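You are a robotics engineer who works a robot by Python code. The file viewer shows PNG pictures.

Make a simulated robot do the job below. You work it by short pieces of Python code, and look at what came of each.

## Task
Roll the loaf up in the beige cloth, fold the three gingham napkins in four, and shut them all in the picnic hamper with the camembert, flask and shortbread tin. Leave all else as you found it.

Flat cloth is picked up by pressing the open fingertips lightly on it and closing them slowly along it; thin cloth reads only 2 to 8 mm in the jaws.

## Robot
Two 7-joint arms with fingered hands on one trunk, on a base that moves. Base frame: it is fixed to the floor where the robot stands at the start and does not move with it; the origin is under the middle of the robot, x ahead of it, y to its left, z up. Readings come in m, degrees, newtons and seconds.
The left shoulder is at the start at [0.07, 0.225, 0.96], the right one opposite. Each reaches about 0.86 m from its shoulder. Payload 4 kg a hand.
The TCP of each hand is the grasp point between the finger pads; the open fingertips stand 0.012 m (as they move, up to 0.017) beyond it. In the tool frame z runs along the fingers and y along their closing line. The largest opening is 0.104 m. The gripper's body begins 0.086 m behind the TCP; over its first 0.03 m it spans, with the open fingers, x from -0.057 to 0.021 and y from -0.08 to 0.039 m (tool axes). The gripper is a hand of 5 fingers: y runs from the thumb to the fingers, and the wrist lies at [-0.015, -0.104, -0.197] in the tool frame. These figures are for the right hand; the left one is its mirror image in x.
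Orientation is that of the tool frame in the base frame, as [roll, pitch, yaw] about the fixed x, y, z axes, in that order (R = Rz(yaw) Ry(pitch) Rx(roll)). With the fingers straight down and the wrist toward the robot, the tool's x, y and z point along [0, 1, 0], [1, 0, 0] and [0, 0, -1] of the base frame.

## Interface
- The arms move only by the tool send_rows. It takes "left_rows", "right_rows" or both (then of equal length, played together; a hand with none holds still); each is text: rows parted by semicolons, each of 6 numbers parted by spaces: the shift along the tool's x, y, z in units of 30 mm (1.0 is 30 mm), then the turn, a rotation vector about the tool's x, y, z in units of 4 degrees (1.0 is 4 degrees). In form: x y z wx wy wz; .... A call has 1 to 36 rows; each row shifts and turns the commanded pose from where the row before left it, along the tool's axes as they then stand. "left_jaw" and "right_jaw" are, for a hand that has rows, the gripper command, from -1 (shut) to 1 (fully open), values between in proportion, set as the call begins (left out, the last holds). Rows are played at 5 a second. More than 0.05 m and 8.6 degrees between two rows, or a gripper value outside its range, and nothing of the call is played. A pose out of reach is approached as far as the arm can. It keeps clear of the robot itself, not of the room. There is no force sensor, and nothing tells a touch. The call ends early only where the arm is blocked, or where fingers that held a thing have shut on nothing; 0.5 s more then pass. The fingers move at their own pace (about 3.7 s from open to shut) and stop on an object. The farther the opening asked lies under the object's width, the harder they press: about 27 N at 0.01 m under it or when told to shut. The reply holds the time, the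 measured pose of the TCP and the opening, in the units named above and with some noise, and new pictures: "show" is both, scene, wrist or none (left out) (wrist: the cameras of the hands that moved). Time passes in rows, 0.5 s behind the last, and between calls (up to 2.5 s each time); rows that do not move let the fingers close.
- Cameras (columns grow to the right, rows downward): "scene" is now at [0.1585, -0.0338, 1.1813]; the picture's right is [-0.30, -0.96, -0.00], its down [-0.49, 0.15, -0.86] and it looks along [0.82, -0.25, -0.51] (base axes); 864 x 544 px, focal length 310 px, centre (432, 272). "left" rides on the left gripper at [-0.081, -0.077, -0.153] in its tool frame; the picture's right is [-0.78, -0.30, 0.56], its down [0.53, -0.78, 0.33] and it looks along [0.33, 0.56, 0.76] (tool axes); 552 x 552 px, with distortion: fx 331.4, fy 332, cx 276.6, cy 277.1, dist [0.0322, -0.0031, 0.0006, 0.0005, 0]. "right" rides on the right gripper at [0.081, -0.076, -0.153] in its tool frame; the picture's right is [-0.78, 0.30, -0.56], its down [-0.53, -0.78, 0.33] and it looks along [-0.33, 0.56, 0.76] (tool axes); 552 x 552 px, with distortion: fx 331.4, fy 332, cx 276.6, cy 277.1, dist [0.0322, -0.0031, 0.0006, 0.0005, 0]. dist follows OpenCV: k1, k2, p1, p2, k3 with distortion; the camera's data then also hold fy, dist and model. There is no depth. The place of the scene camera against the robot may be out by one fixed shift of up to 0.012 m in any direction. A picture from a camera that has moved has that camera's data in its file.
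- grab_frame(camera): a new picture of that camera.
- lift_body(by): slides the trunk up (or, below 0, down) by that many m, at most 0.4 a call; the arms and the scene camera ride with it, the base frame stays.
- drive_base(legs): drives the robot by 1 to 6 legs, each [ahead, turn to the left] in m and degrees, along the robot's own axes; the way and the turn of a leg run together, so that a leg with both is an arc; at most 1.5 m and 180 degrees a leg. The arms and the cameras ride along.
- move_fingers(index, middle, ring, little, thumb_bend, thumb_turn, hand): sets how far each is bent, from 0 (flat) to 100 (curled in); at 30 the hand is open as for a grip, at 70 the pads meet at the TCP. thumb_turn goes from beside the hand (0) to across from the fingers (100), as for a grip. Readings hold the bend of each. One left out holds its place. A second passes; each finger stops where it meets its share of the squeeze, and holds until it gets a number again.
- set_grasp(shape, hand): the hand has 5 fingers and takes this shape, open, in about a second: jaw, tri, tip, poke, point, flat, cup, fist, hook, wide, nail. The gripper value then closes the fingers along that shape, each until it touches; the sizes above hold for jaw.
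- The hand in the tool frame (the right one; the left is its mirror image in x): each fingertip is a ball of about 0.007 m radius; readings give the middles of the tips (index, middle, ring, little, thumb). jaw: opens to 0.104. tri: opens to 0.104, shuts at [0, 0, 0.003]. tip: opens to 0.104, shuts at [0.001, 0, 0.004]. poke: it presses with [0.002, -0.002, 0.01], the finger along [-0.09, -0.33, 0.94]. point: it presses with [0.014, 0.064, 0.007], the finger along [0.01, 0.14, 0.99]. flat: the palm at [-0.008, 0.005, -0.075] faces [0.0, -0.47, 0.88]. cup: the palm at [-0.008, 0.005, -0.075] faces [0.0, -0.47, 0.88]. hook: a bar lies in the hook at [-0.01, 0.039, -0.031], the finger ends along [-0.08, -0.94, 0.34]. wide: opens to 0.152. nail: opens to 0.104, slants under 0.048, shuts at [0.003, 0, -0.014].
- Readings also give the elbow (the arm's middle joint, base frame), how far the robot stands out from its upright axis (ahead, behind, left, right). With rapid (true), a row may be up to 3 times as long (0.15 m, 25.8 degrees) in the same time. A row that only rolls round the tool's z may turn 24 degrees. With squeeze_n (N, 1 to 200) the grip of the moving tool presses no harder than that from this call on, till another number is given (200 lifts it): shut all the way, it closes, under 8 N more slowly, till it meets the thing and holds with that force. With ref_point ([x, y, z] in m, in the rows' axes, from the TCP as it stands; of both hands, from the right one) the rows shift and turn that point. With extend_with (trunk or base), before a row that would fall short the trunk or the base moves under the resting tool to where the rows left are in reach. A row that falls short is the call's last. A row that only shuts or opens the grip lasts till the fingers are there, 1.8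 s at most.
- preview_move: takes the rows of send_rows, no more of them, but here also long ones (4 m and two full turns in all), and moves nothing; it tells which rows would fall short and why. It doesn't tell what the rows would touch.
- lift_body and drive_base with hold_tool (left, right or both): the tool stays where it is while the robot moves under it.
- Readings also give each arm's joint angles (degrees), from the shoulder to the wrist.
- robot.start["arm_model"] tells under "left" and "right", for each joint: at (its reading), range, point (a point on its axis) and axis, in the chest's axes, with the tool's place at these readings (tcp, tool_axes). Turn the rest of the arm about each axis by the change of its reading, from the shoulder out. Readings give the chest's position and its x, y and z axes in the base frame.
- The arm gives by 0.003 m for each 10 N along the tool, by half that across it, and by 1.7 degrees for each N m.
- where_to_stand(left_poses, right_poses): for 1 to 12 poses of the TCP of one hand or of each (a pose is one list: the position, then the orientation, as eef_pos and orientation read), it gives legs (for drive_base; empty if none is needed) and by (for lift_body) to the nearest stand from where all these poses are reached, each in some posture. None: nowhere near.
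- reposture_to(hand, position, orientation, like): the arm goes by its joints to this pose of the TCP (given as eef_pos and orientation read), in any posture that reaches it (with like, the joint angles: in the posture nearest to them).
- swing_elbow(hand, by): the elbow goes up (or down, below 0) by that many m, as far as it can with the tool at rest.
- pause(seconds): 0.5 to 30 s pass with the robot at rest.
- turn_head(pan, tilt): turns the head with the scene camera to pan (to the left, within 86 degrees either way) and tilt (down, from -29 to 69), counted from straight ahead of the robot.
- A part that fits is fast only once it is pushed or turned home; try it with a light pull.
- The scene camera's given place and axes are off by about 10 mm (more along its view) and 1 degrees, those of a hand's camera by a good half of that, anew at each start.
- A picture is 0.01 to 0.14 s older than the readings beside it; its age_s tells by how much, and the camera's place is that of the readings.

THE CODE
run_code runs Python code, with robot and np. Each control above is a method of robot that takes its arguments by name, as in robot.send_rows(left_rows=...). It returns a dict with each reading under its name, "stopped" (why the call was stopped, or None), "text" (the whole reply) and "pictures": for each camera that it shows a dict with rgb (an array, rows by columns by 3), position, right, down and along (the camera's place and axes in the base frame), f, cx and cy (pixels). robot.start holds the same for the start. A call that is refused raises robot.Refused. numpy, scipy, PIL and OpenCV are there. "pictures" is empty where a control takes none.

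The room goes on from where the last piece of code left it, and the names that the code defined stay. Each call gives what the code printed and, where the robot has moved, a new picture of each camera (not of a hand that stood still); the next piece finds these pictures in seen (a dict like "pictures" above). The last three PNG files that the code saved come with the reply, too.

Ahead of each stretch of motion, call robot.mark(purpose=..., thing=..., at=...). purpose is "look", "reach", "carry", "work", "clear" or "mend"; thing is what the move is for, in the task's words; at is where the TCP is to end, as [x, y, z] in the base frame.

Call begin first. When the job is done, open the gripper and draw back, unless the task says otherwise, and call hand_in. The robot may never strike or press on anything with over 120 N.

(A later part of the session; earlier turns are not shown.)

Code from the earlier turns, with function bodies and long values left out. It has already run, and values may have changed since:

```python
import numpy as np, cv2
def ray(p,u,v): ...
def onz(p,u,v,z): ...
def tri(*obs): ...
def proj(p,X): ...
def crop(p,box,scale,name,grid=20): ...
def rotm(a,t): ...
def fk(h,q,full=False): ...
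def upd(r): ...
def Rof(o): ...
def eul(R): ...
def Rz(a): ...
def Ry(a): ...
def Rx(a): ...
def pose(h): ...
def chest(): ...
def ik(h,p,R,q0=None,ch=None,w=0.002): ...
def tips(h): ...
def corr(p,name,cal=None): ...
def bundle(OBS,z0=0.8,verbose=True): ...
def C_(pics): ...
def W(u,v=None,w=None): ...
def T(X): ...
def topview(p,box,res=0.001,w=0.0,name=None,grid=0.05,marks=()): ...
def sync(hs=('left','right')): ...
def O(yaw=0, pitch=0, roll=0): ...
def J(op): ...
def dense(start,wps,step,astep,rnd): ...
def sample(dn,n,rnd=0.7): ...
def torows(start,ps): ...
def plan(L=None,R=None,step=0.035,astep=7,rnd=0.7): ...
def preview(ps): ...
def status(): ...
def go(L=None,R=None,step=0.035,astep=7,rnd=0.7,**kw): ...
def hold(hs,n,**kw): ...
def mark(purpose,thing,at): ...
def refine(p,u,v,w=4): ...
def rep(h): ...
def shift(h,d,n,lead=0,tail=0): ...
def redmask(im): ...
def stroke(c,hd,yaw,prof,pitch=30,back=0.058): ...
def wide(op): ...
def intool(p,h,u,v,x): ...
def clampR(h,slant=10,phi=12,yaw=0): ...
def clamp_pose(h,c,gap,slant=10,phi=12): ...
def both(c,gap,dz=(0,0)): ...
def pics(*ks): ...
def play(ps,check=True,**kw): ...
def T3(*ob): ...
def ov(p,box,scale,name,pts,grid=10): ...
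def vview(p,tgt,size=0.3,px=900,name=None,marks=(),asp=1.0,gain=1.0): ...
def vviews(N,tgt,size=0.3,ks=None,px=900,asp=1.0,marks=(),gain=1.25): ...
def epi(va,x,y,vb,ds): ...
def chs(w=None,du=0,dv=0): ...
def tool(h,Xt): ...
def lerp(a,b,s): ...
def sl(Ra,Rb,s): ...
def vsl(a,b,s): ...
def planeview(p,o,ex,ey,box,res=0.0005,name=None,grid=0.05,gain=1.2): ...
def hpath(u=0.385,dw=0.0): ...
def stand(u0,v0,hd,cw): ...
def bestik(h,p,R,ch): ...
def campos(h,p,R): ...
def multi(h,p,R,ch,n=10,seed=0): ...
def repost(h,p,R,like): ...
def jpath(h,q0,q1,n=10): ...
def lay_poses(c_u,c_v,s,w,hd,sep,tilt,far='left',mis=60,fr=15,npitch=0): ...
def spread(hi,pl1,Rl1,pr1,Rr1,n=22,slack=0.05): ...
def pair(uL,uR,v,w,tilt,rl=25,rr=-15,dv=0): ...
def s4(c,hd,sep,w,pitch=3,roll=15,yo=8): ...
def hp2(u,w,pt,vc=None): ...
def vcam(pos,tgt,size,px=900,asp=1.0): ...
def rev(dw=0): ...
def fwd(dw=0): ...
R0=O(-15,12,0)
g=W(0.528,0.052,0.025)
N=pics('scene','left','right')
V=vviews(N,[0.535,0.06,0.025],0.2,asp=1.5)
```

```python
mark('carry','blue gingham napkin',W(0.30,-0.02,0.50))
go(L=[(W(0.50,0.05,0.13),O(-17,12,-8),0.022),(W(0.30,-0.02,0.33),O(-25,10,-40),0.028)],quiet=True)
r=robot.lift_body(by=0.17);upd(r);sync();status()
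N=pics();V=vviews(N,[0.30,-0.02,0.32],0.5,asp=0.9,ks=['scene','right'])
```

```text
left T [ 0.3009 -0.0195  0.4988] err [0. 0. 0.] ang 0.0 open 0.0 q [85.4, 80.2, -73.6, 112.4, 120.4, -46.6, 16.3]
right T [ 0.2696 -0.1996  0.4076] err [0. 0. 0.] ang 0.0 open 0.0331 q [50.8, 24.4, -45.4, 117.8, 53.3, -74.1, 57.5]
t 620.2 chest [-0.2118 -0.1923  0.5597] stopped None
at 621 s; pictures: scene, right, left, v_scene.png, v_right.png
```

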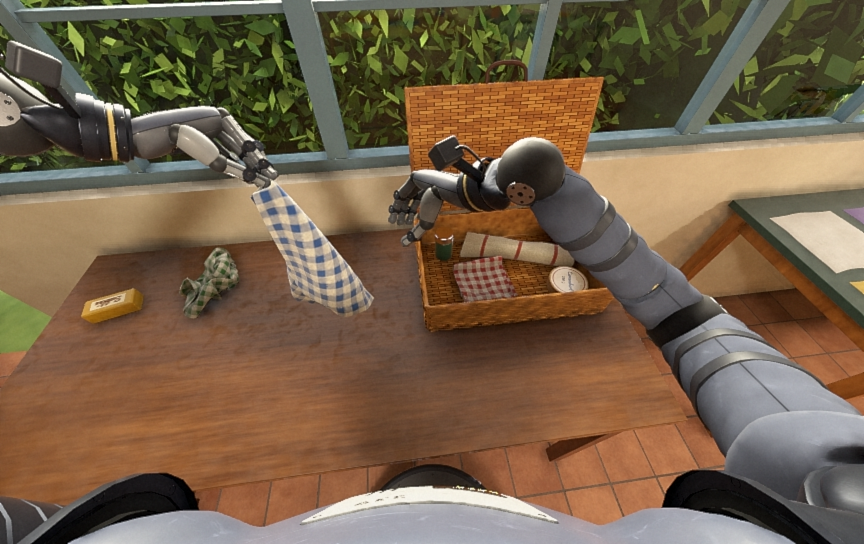

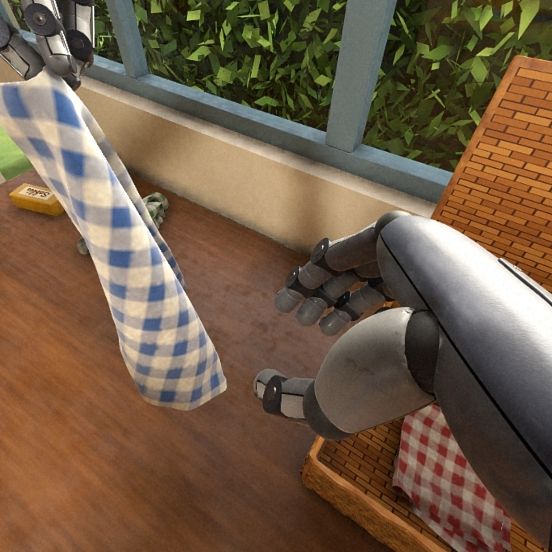

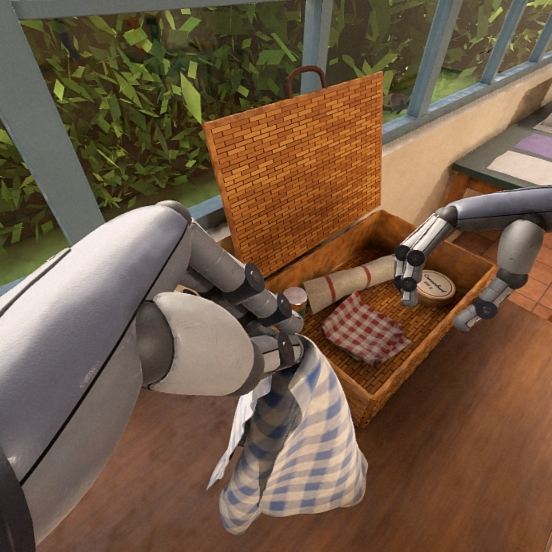

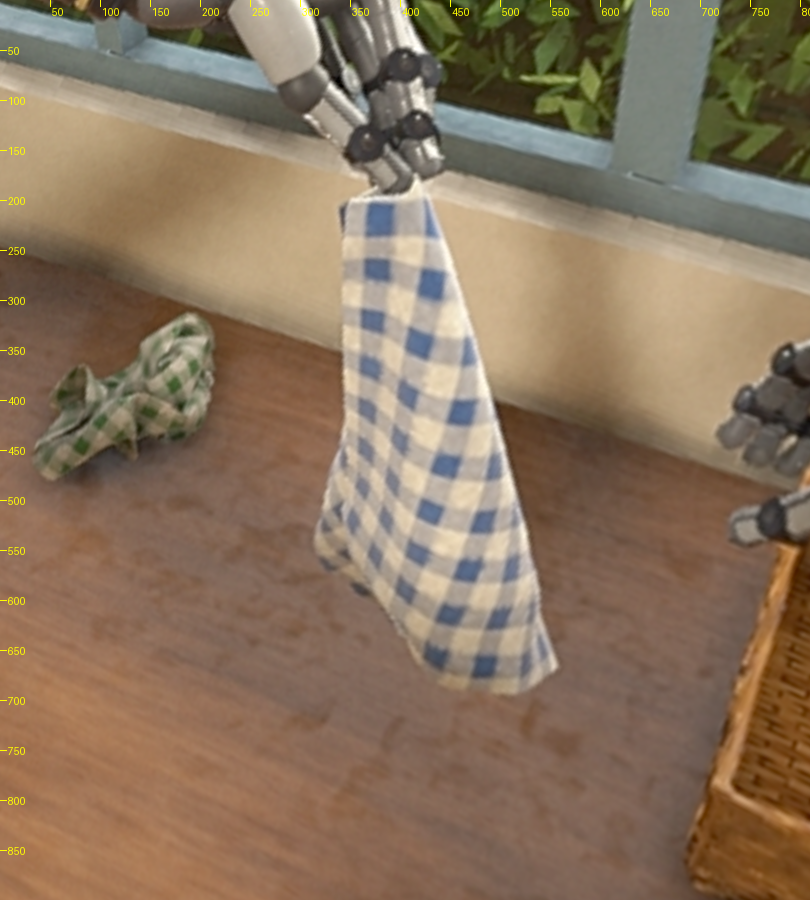

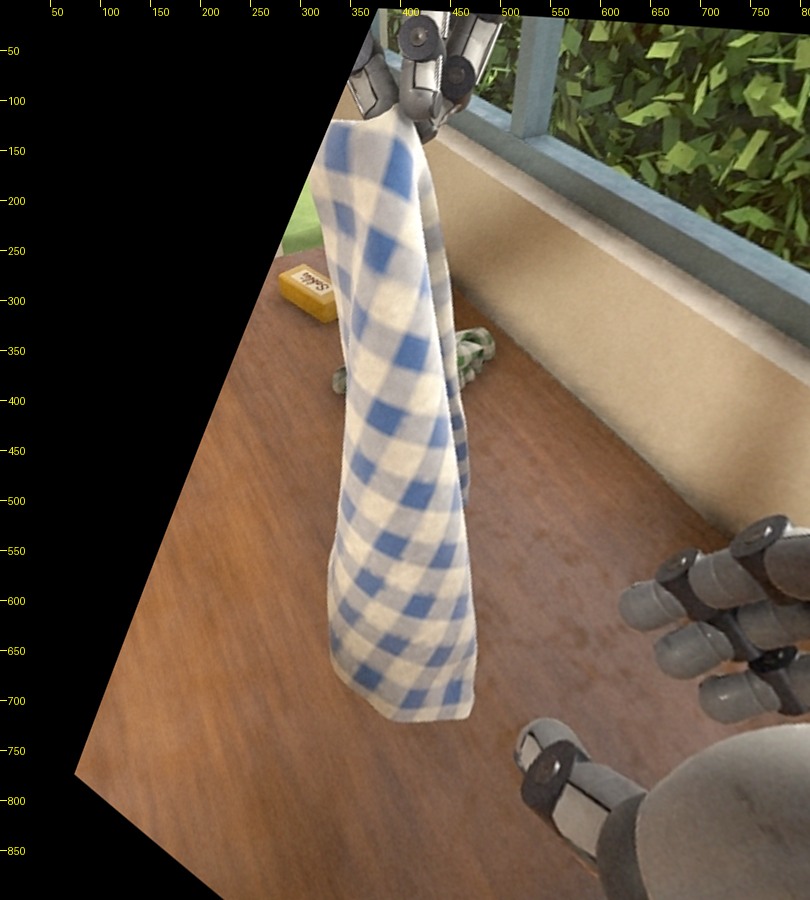

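```python
N=pics();V=vviews(N,[0.30,-0.02,0.33],0.42,asp=0.9,px=1100)
```

```text
at 621 s; pictures: v_scene.png, v_left.png, v_right.png
```

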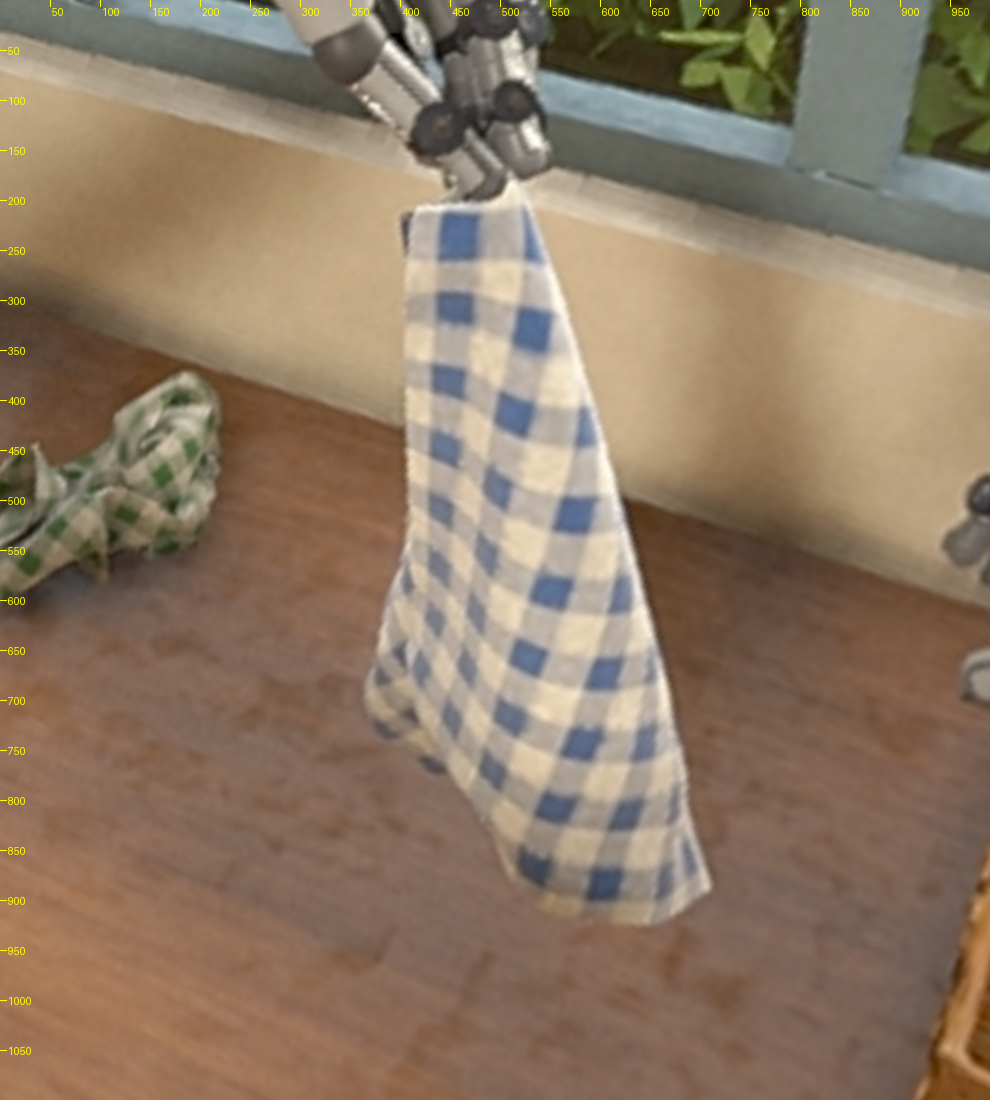

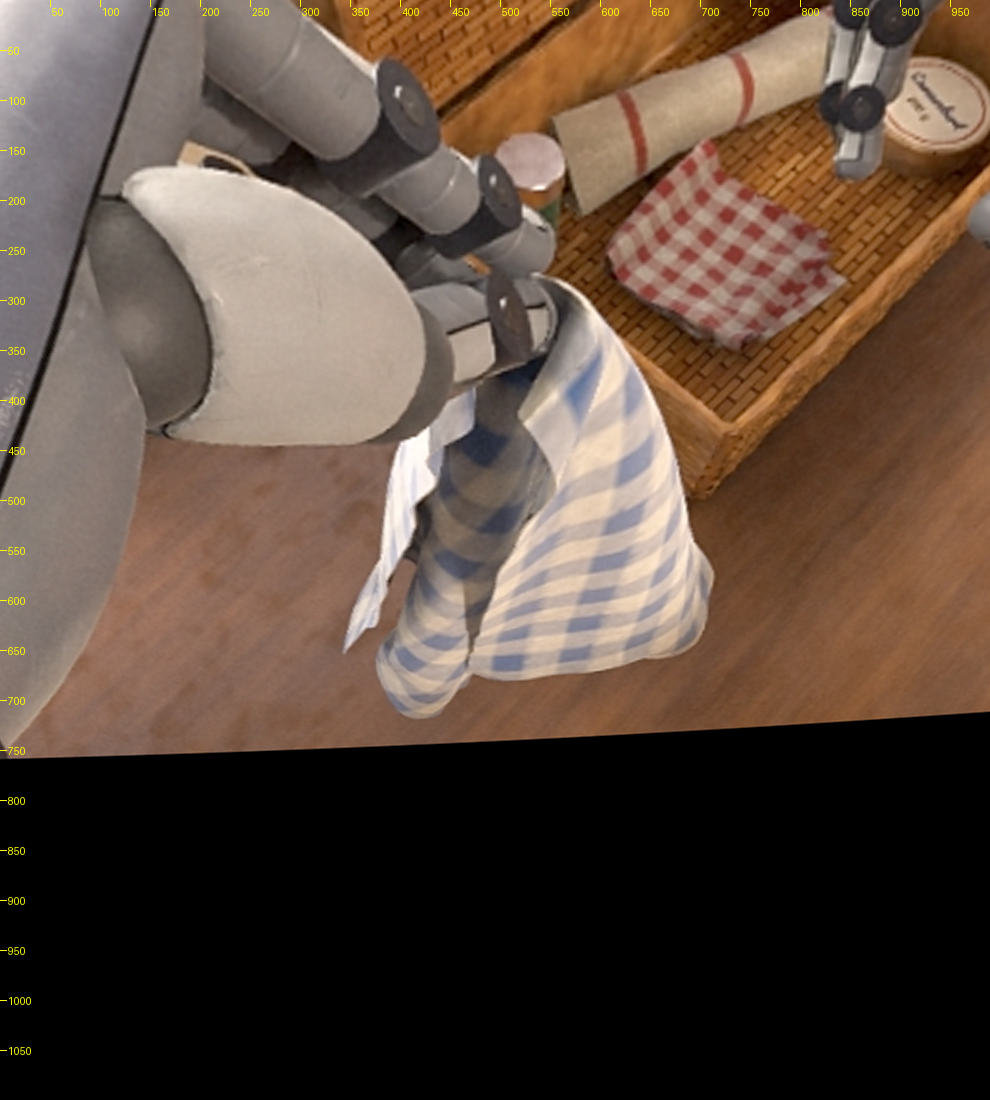

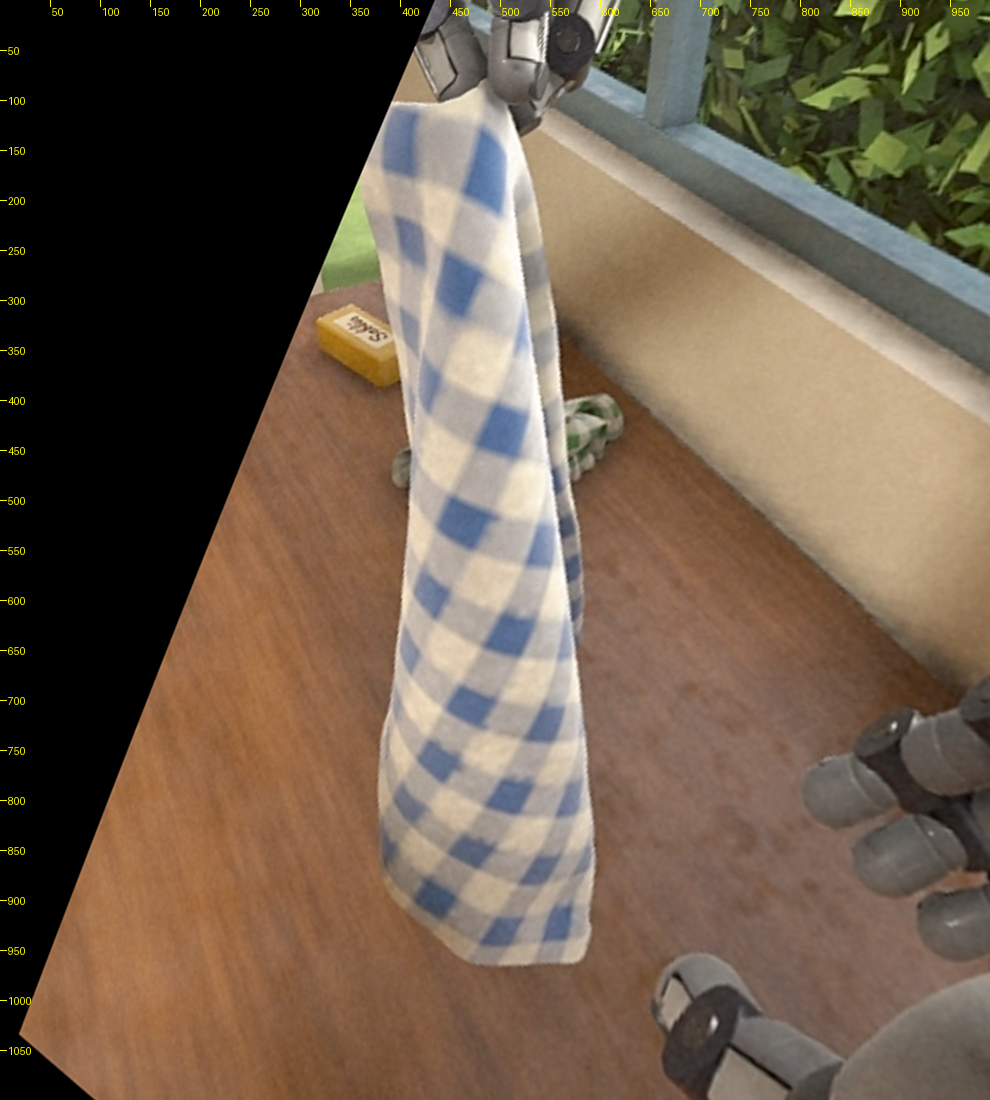

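```python
V2=vviews(N,[0.30,-0.02,0.475],0.14,asp=1.1,px=800)
```

```text
at 621 s; pictures: v_scene.png, v_left.png, v_right.png
```

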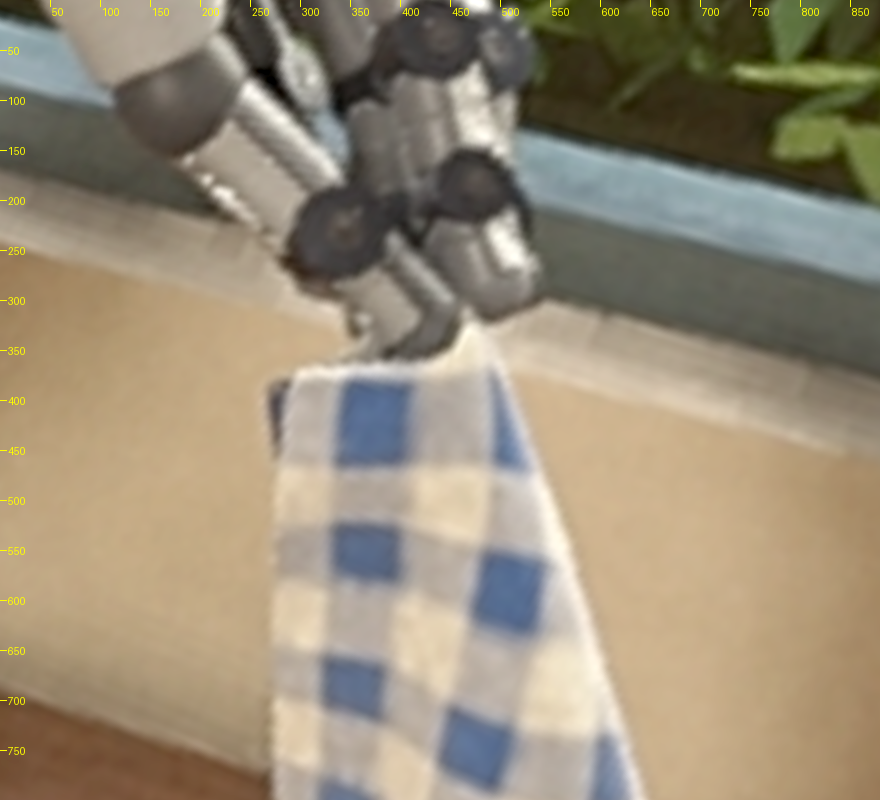

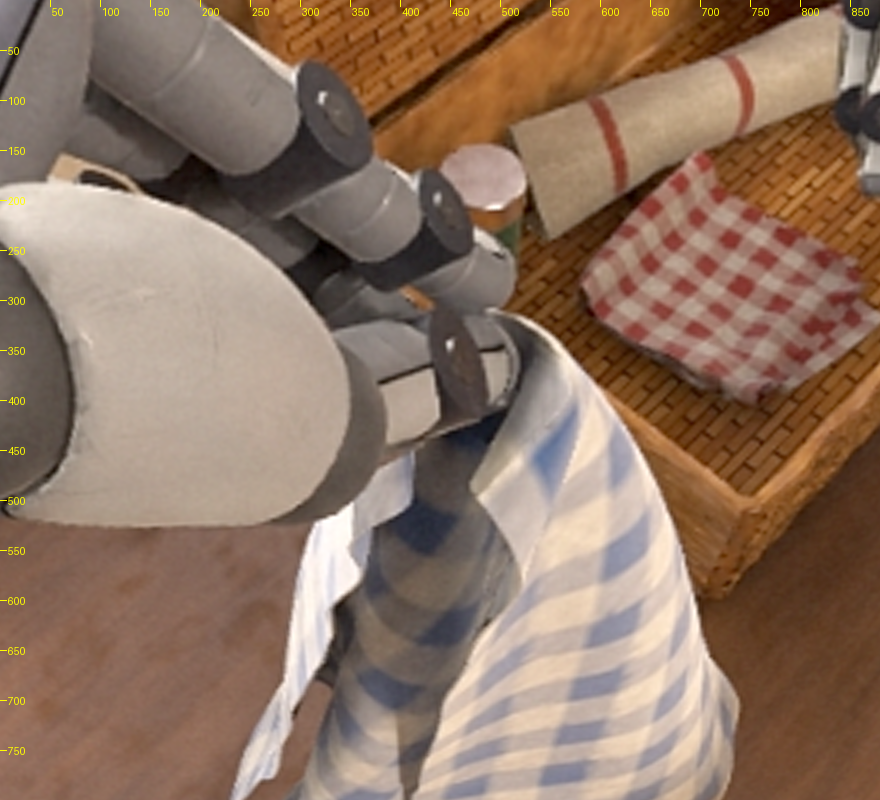

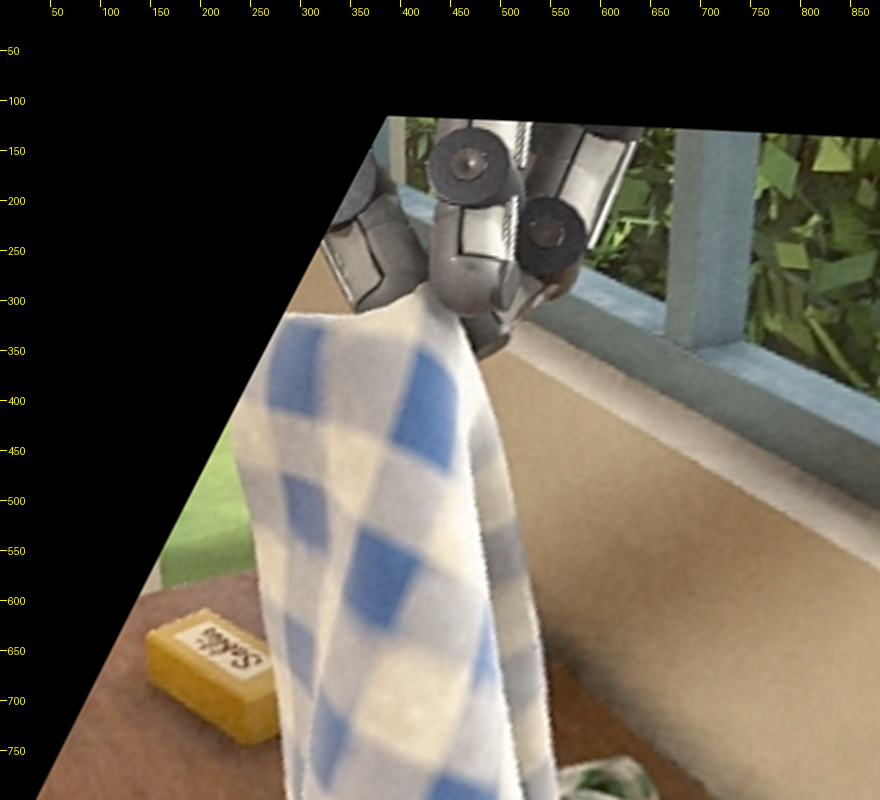

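```python
print(T3((V['scene'],710,888),(V['left'],712,580)))
print(T3((V['scene'],710,888),(V['right'],588,955)))
for a,b in [((603,885),(500,930)),((665,880),(558,920)),((535,868),(433,898)),((555,808),(472,850)),((625,813),(540,870)),((582,745),(507,795))]:
    print(T3((V['scene'],)+a,(V['right'],)+b))
for pt in [(345,652),(470,670),(420,715),(712,580),(690,650)]:
    print(pt)
    print(epi(V['left'],pt[0],pt[1],V['scene'],[0.36,0.40,0.44,0.48,0.52]))
N=pics();V3=vviews(N,[0.30,-0.02,0.2],0.25,asp=1.1,px=900)
```

```text
(array([ 0.2453, -0.1209,  0.2314]), [0.0157, 0.0157])
(array([ 0.2908, -0.1233,  0.1844]), [0.0017, 0.0017])
(array([ 0.2649, -0.091 ,  0.1899]), [0.0064, 0.0064])
(array([ 0.2872, -0.1045,  0.1835]), [0.0018, 0.0018])
(array([ 0.2432, -0.0718,  0.2136]), [0.01, 0.01])
(array([ 0.263 , -0.0698,  0.2297]), [0.0083, 0.0083])
(array([ 0.2852, -0.089 ,  0.2164]), [0.0039, 0.0039])
(array([ 0.2788, -0.0713,  0.2563]), [0.0052, 0.0052])
(345, 652)
[([0.319, 0.046, 0.302], [371.0, 522.0]), ([0.329, 0.045, 0.264], [389.0, 573.0]), ([0.34, 0.044, 0.225], [406.0, 619.0]), ([0.35, 0.043, 0.186], [421.0, 661.0]), ([0.361, 0.042, 0.148], [435.0, 699.0])]
(470, 670)
[([0.279, 0.015, 0.296], [391.0, 618.0]), ([0.285, 0.011, 0.257], [412.0, 677.0]), ([0.291, 0.006, 0.217], [431.0, 732.0]), ([0.297, 0.002, 0.178], [448.0, 781.0]), ([0.303, -0.003, 0.139], [464.0, 827.0])]
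(420, 715)
[([0.281, 0.042, 0.294], [335.0, 598.0]), ([0.287, 0.041, 0.255], [352.0, 655.0]), ([0.293, 0.039, 0.215], [367.0, 707.0]), ([0.3, 0.037, 0.176], [382.0, 755.0]), ([0.306, 0.036, 0.136], [395.0, 798.0])]
(712, 580)
[([0.234, -0.075, 0.314], [556.0, 748.0]), ([0.235, -0.09, 0.277], [591.0, 824.0]), ([0.235, -0.104, 0.24], [623.0, 894.0]), ([0.236, -0.119, 0.203], [653.0, 960.0]), ([0.237, -0.133, 0.165], [681.0, 1021.0])]
(690, 650)
[([0.221, -0.05, 0.306], [477.0, 764.0]), ([0.221, -0.062, 0.267], [506.0, 841.0]), ([0.221, -0.074, 0.229], [533.0, 911.0]), ([0.22, -0.086, 0.191], [558.0, 977.0]), ([0.22, -0.097, 0.153], [581.0, 1038.0])]
at 621 s; pictures: v_scene.png, v_left.png, v_right.png
```

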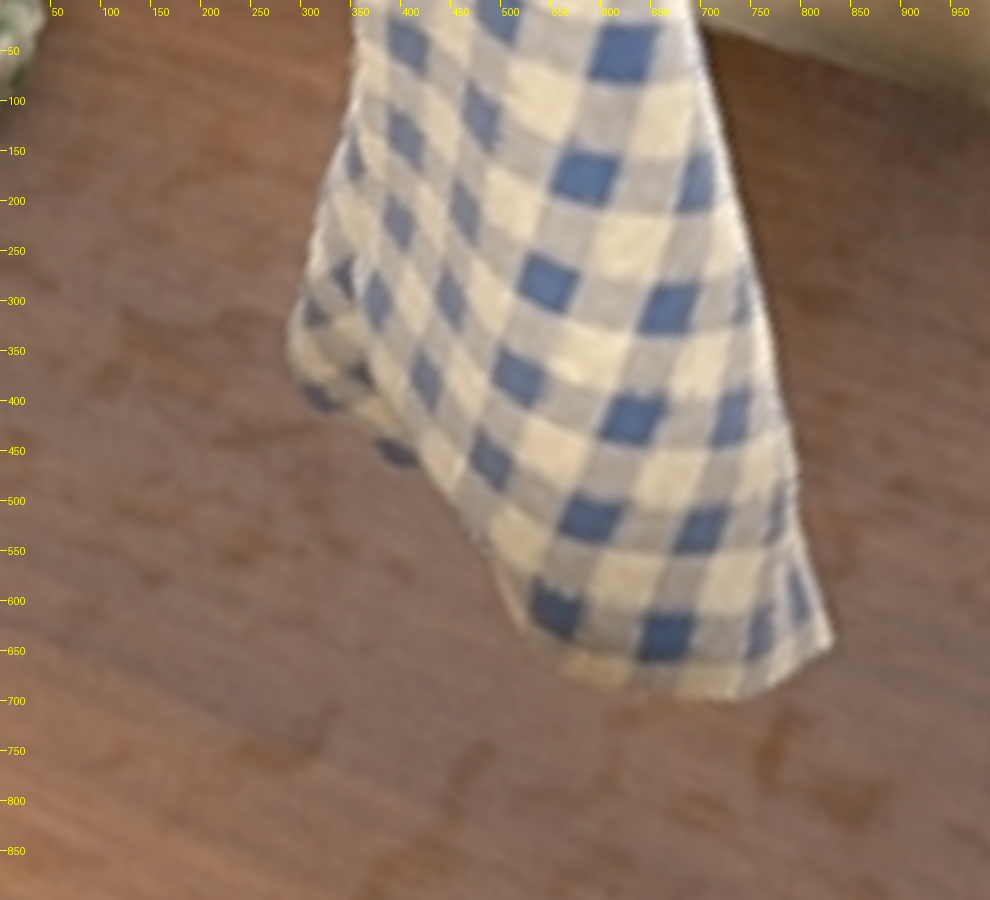

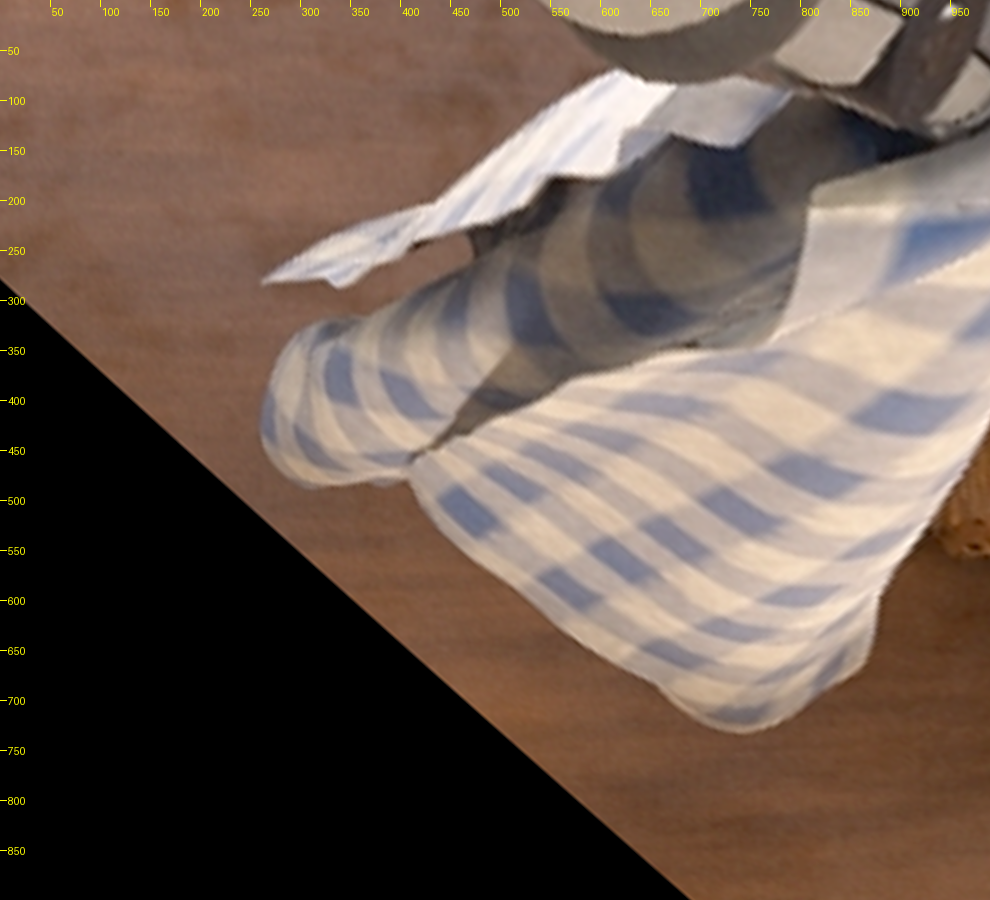

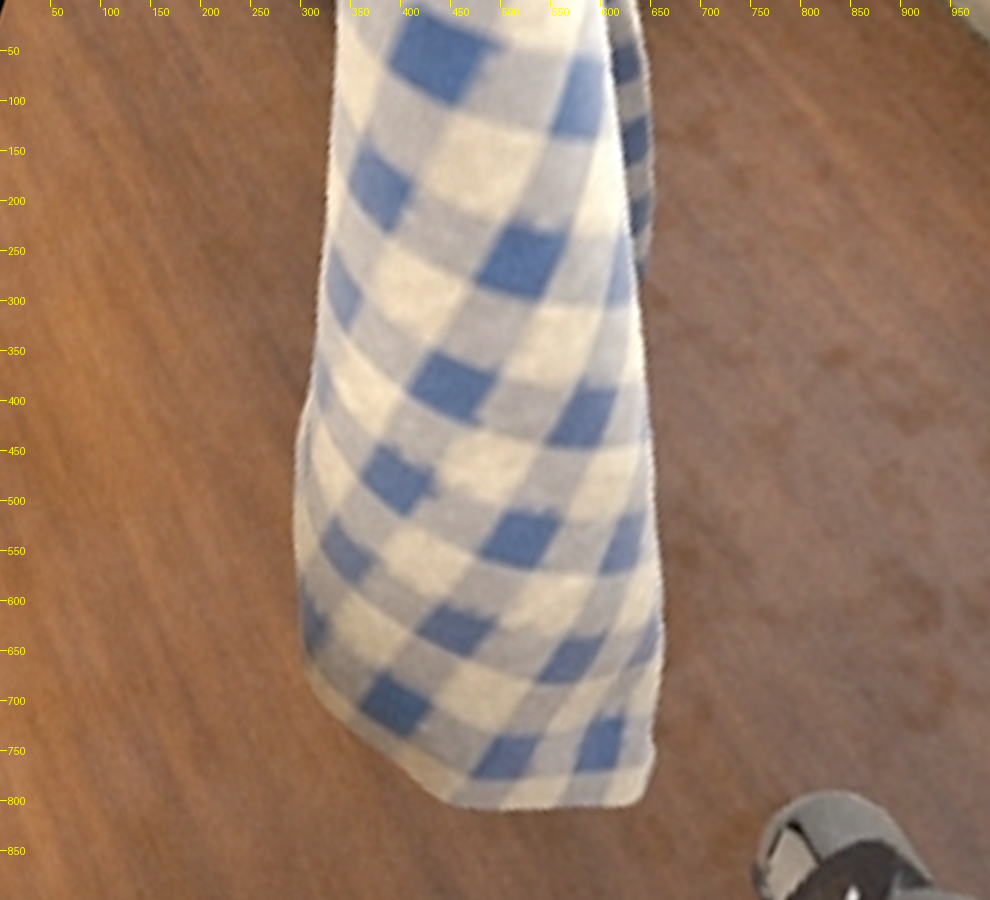

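```python
pr=W(0.25,-0.155,0.195);Rr=O(0,0,80)
print(ik('right',pr,Rr),ik('right',W(0.26,0,0.18),Rr),ik('left',W(0.265,0.025,0.545),O(-25,10,-40)))
ps=plan(L=[(W(0.265,0.025,0.545),O(-25,10,-40),0.012)],R=[(pr,Rr)],step=0.028)
print(preview(ps))
mark('reach','lowest corner of the blue napkin',pr)
play(ps,jr=0.036)
N=pics();V=vviews(N,[0.265,0.0,0.22],0.25,asp=1.1,px=900)
```

```text
(array([ 28.5,  29.6, -72. ,  92.4,  52.1,   5.7,  69.3]), 0.0, 0.0, array([ 0.59 , -1.679,  1.102])) (array([ 21.7,   2.1, -63.1,  74.1,  50.6,  -1. ,  53.6]), 0.0, 0.0, array([ 0.577, -1.527,  1.056])) (array([ 89.4,  88. , -69.5, 113.1, 128.1, -55.4,  13.6]), 0.0, 0.0, array([ 0.492, -0.751,  1.366]))
every row is in reach
left fingertips at the last pose, as now bent (base frame): [[0.836, -1.052, 1.347], [0.843, -1.039, 1.336], [0.844, -1.024, 1.328], [0.854, -1.006, 1.328], [0.827, -1.042, 1.341]]
right fingertips at the last pose, as now bent (base frame): [[0.861, -1.217, 1.001], [0.862, -1.22, 0.984], [0.863, -1.225, 0.969], [0.866, -1.241, 0.955], [0.812, -1.223, 0.995]]
left T [0.2654 0.0247 0.546 ] err [ 0.0004 -0.0003  0.001 ] ang 0.4 open 0.0 q [88.4, 87.8, -68.5, 112.7, 128.5, -55.5, 13.3]
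right T [ 0.25   -0.1555  0.1954] err [-0.     -0.0005  0.0004] ang 0.2 open 0.0345 q [11.3, 20.2, -46.0, 92.6, 95.5, -15.7, 8.8]
t 623.9 chest [-0.2121 -0.1923  0.56  ] stopped None
at 625 s; pictures: scene, right, left, v_scene.png, v_left.png, v_right.png
```

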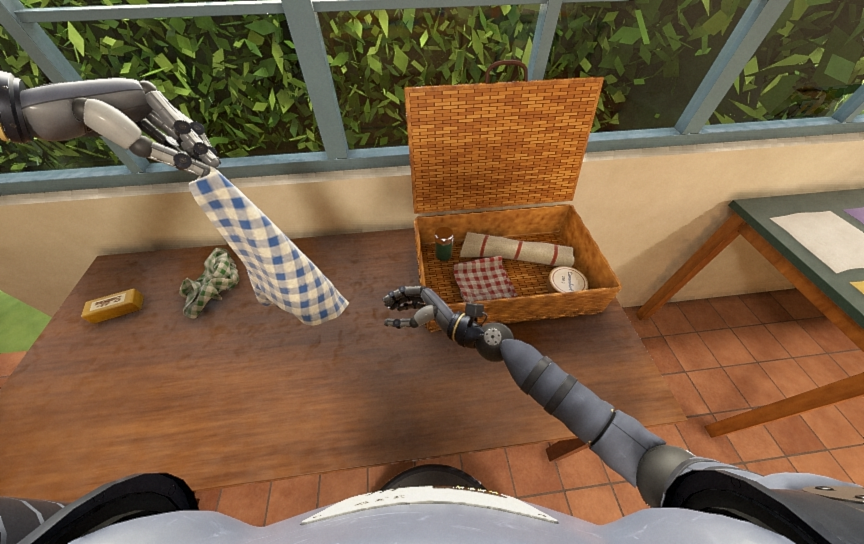

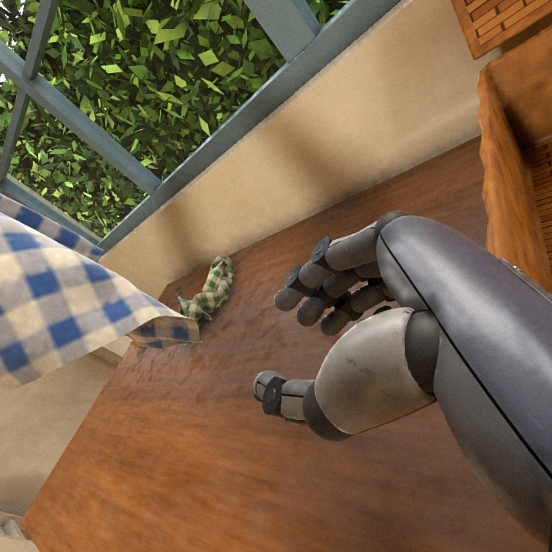

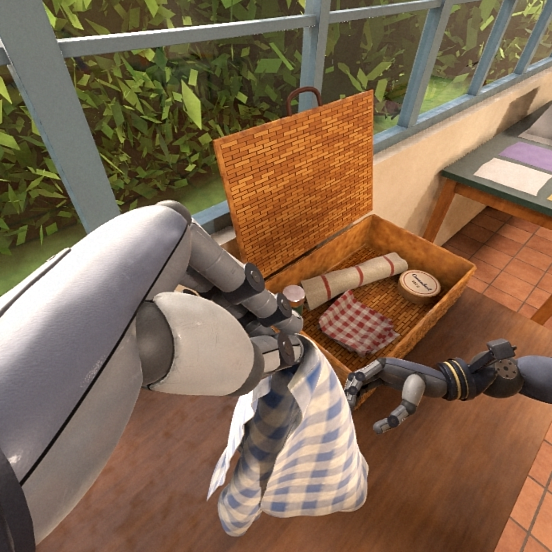

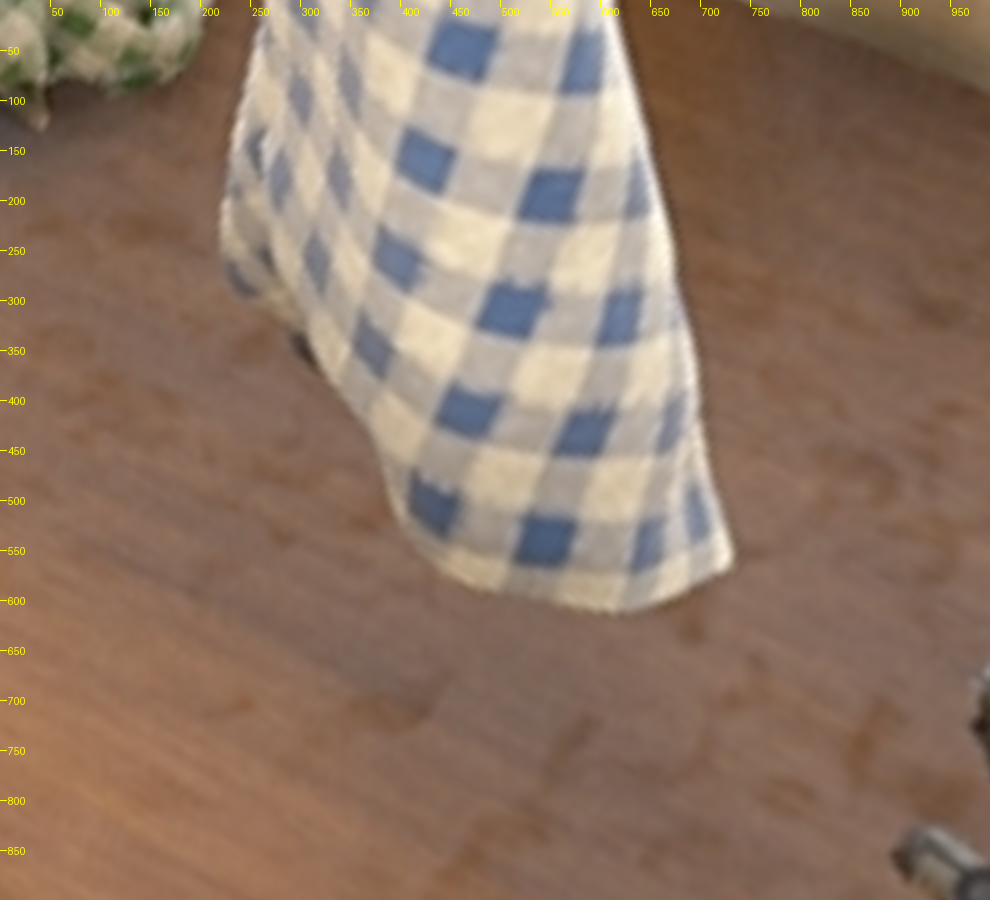

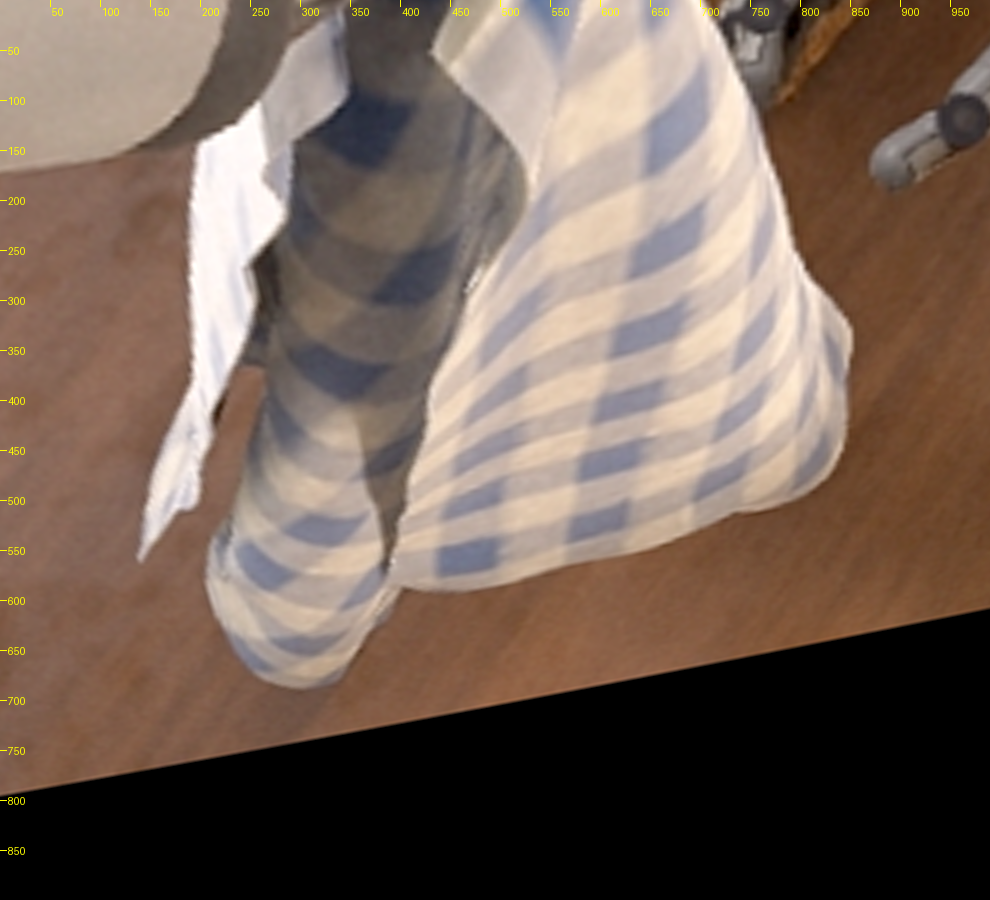

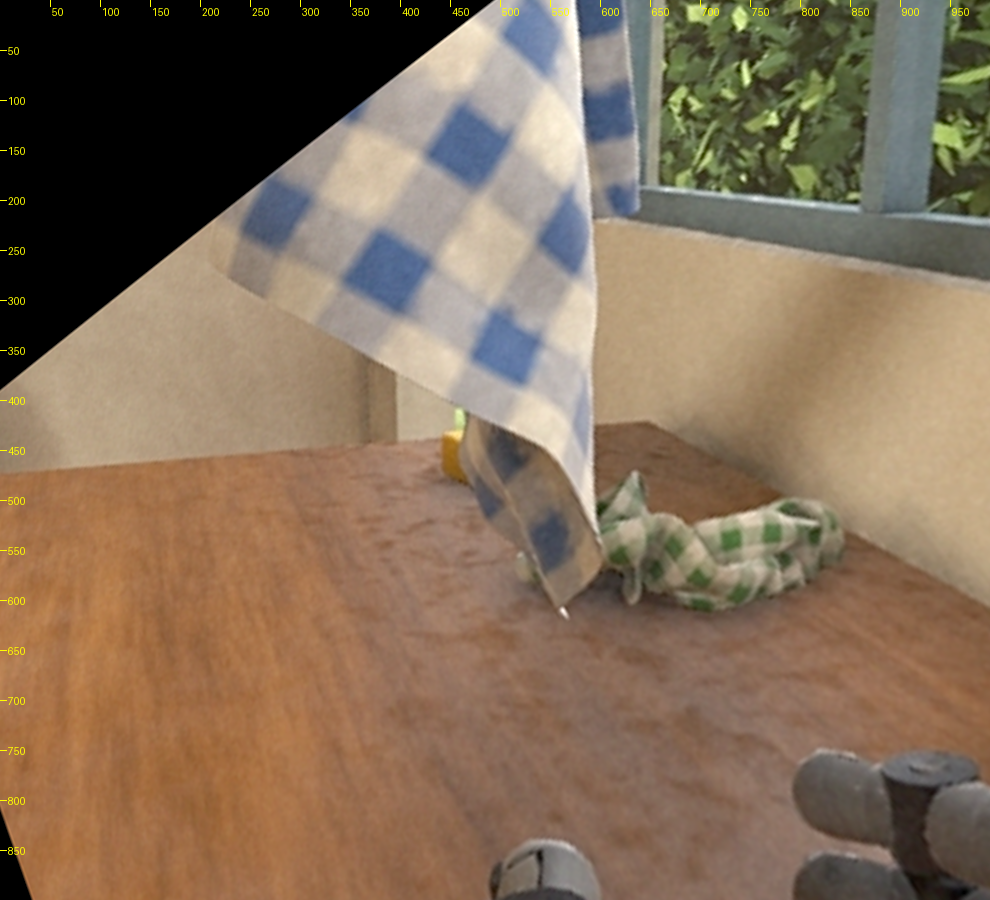

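```python
Va=V
pL=pose('left')[0]
for e in epi(V['right'],567,617,V['scene'],[0.24,0.26,0.28,0.30,0.32,0.34,0.36]): print(e, round(np.linalg.norm(W(e[0])-pL),3))
print(T3((V['scene'],733,562),(V['right'],600,545)))
print(T3((V['scene'],650,545),(V['right'],505,348)),T3((V['scene'],545,540),(V['right'],388,270)),T3((V['scene'],435,505),(V['right'],275,213)))
print(T3((V['scene'],650,545),(V['right'],388,270)),T3((V['scene'],545,540),(V['right'],275,213)),T3((V['scene'],697,515),(V['right'],505,348)))
V4=vviews(N,[0.27,0.0,0.195],0.1,asp=1.1,px=900,ks=['right'])
```

```text
([0.255, -0.082, 0.206], [739.0, 627.0]) 0.356
([0.262, -0.065, 0.198], [693.0, 600.0]) 0.359
([0.268, -0.048, 0.19], [648.0, 575.0]) 0.363
([0.275, -0.031, 0.182], [606.0, 550.0]) 0.368
([0.282, -0.014, 0.173], [565.0, 527.0]) 0.375
([0.289, 0.003, 0.165], [526.0, 505.0]) 0.382
([0.295, 0.02, 0.157], [488.0, 483.0]) 0.39
(array([ 0.2653, -0.0739,  0.2182]), [0.0001, 0.0001])
(array([ 0.2408, -0.0636,  0.2577]), [0.0068, 0.0068]) (array([ 0.22  , -0.0446,  0.2724]), [0.0072, 0.0072]) (array([ 0.2028, -0.021 ,  0.2855]), [0.0031, 0.0031])
(array([ 0.2201, -0.0694,  0.2784]), [0.0009, 0.0009]) (array([ 0.2016, -0.0503,  0.2888]), [0.0004, 0.0004]) (array([ 0.2443, -0.0706,  0.2621]), [0.0003, 0.0003])
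at 625 s; pictures: v_right.png
```

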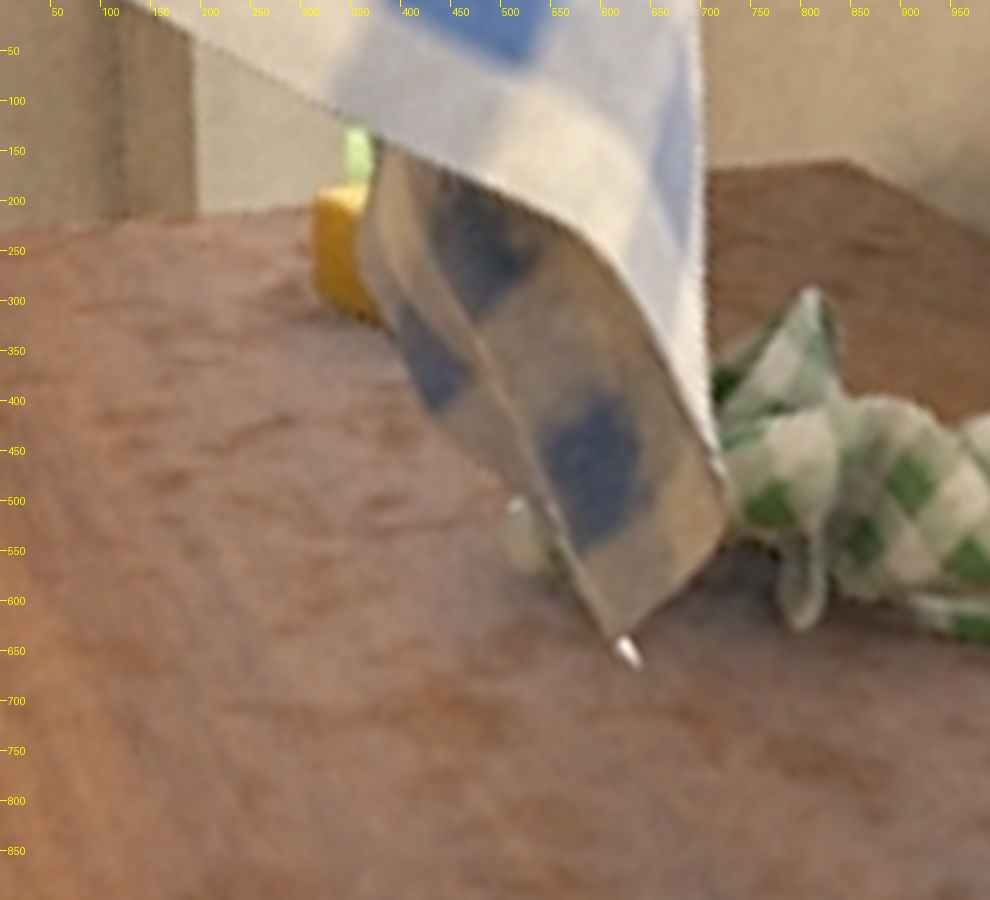

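```python
Rr=O(14,0,80);P=W(0.266,-0.048,0.204)
pre=P-Rr[:,2]*0.045
go(R=[(pre,Rr)],step=0.02,astep=5)
N=pics();V5=vviews(N,[0.267,-0.05,0.205],0.1,asp=1.1,px=900,ks=['right','scene'])
```

```text
left T [0.2653 0.0244 0.5458] err [ 0.0003 -0.0006  0.0008] ang 0.4 open 0.0 q [88.4, 87.8, -68.5, 112.8, 128.5, -55.5, 13.3]
right T [ 0.2772 -0.0917  0.2124] err [ 0.0005 -0.0007  0.0006] ang 0.1 open 0.0345 q [23.1, 9.7, -47.0, 77.7, 101.6, -31.3, 2.4]
t 627.1 chest [-0.2122 -0.1925  0.56  ] stopped None
at 627 s; pictures: scene, right, v_right.png, v_scene.png
```

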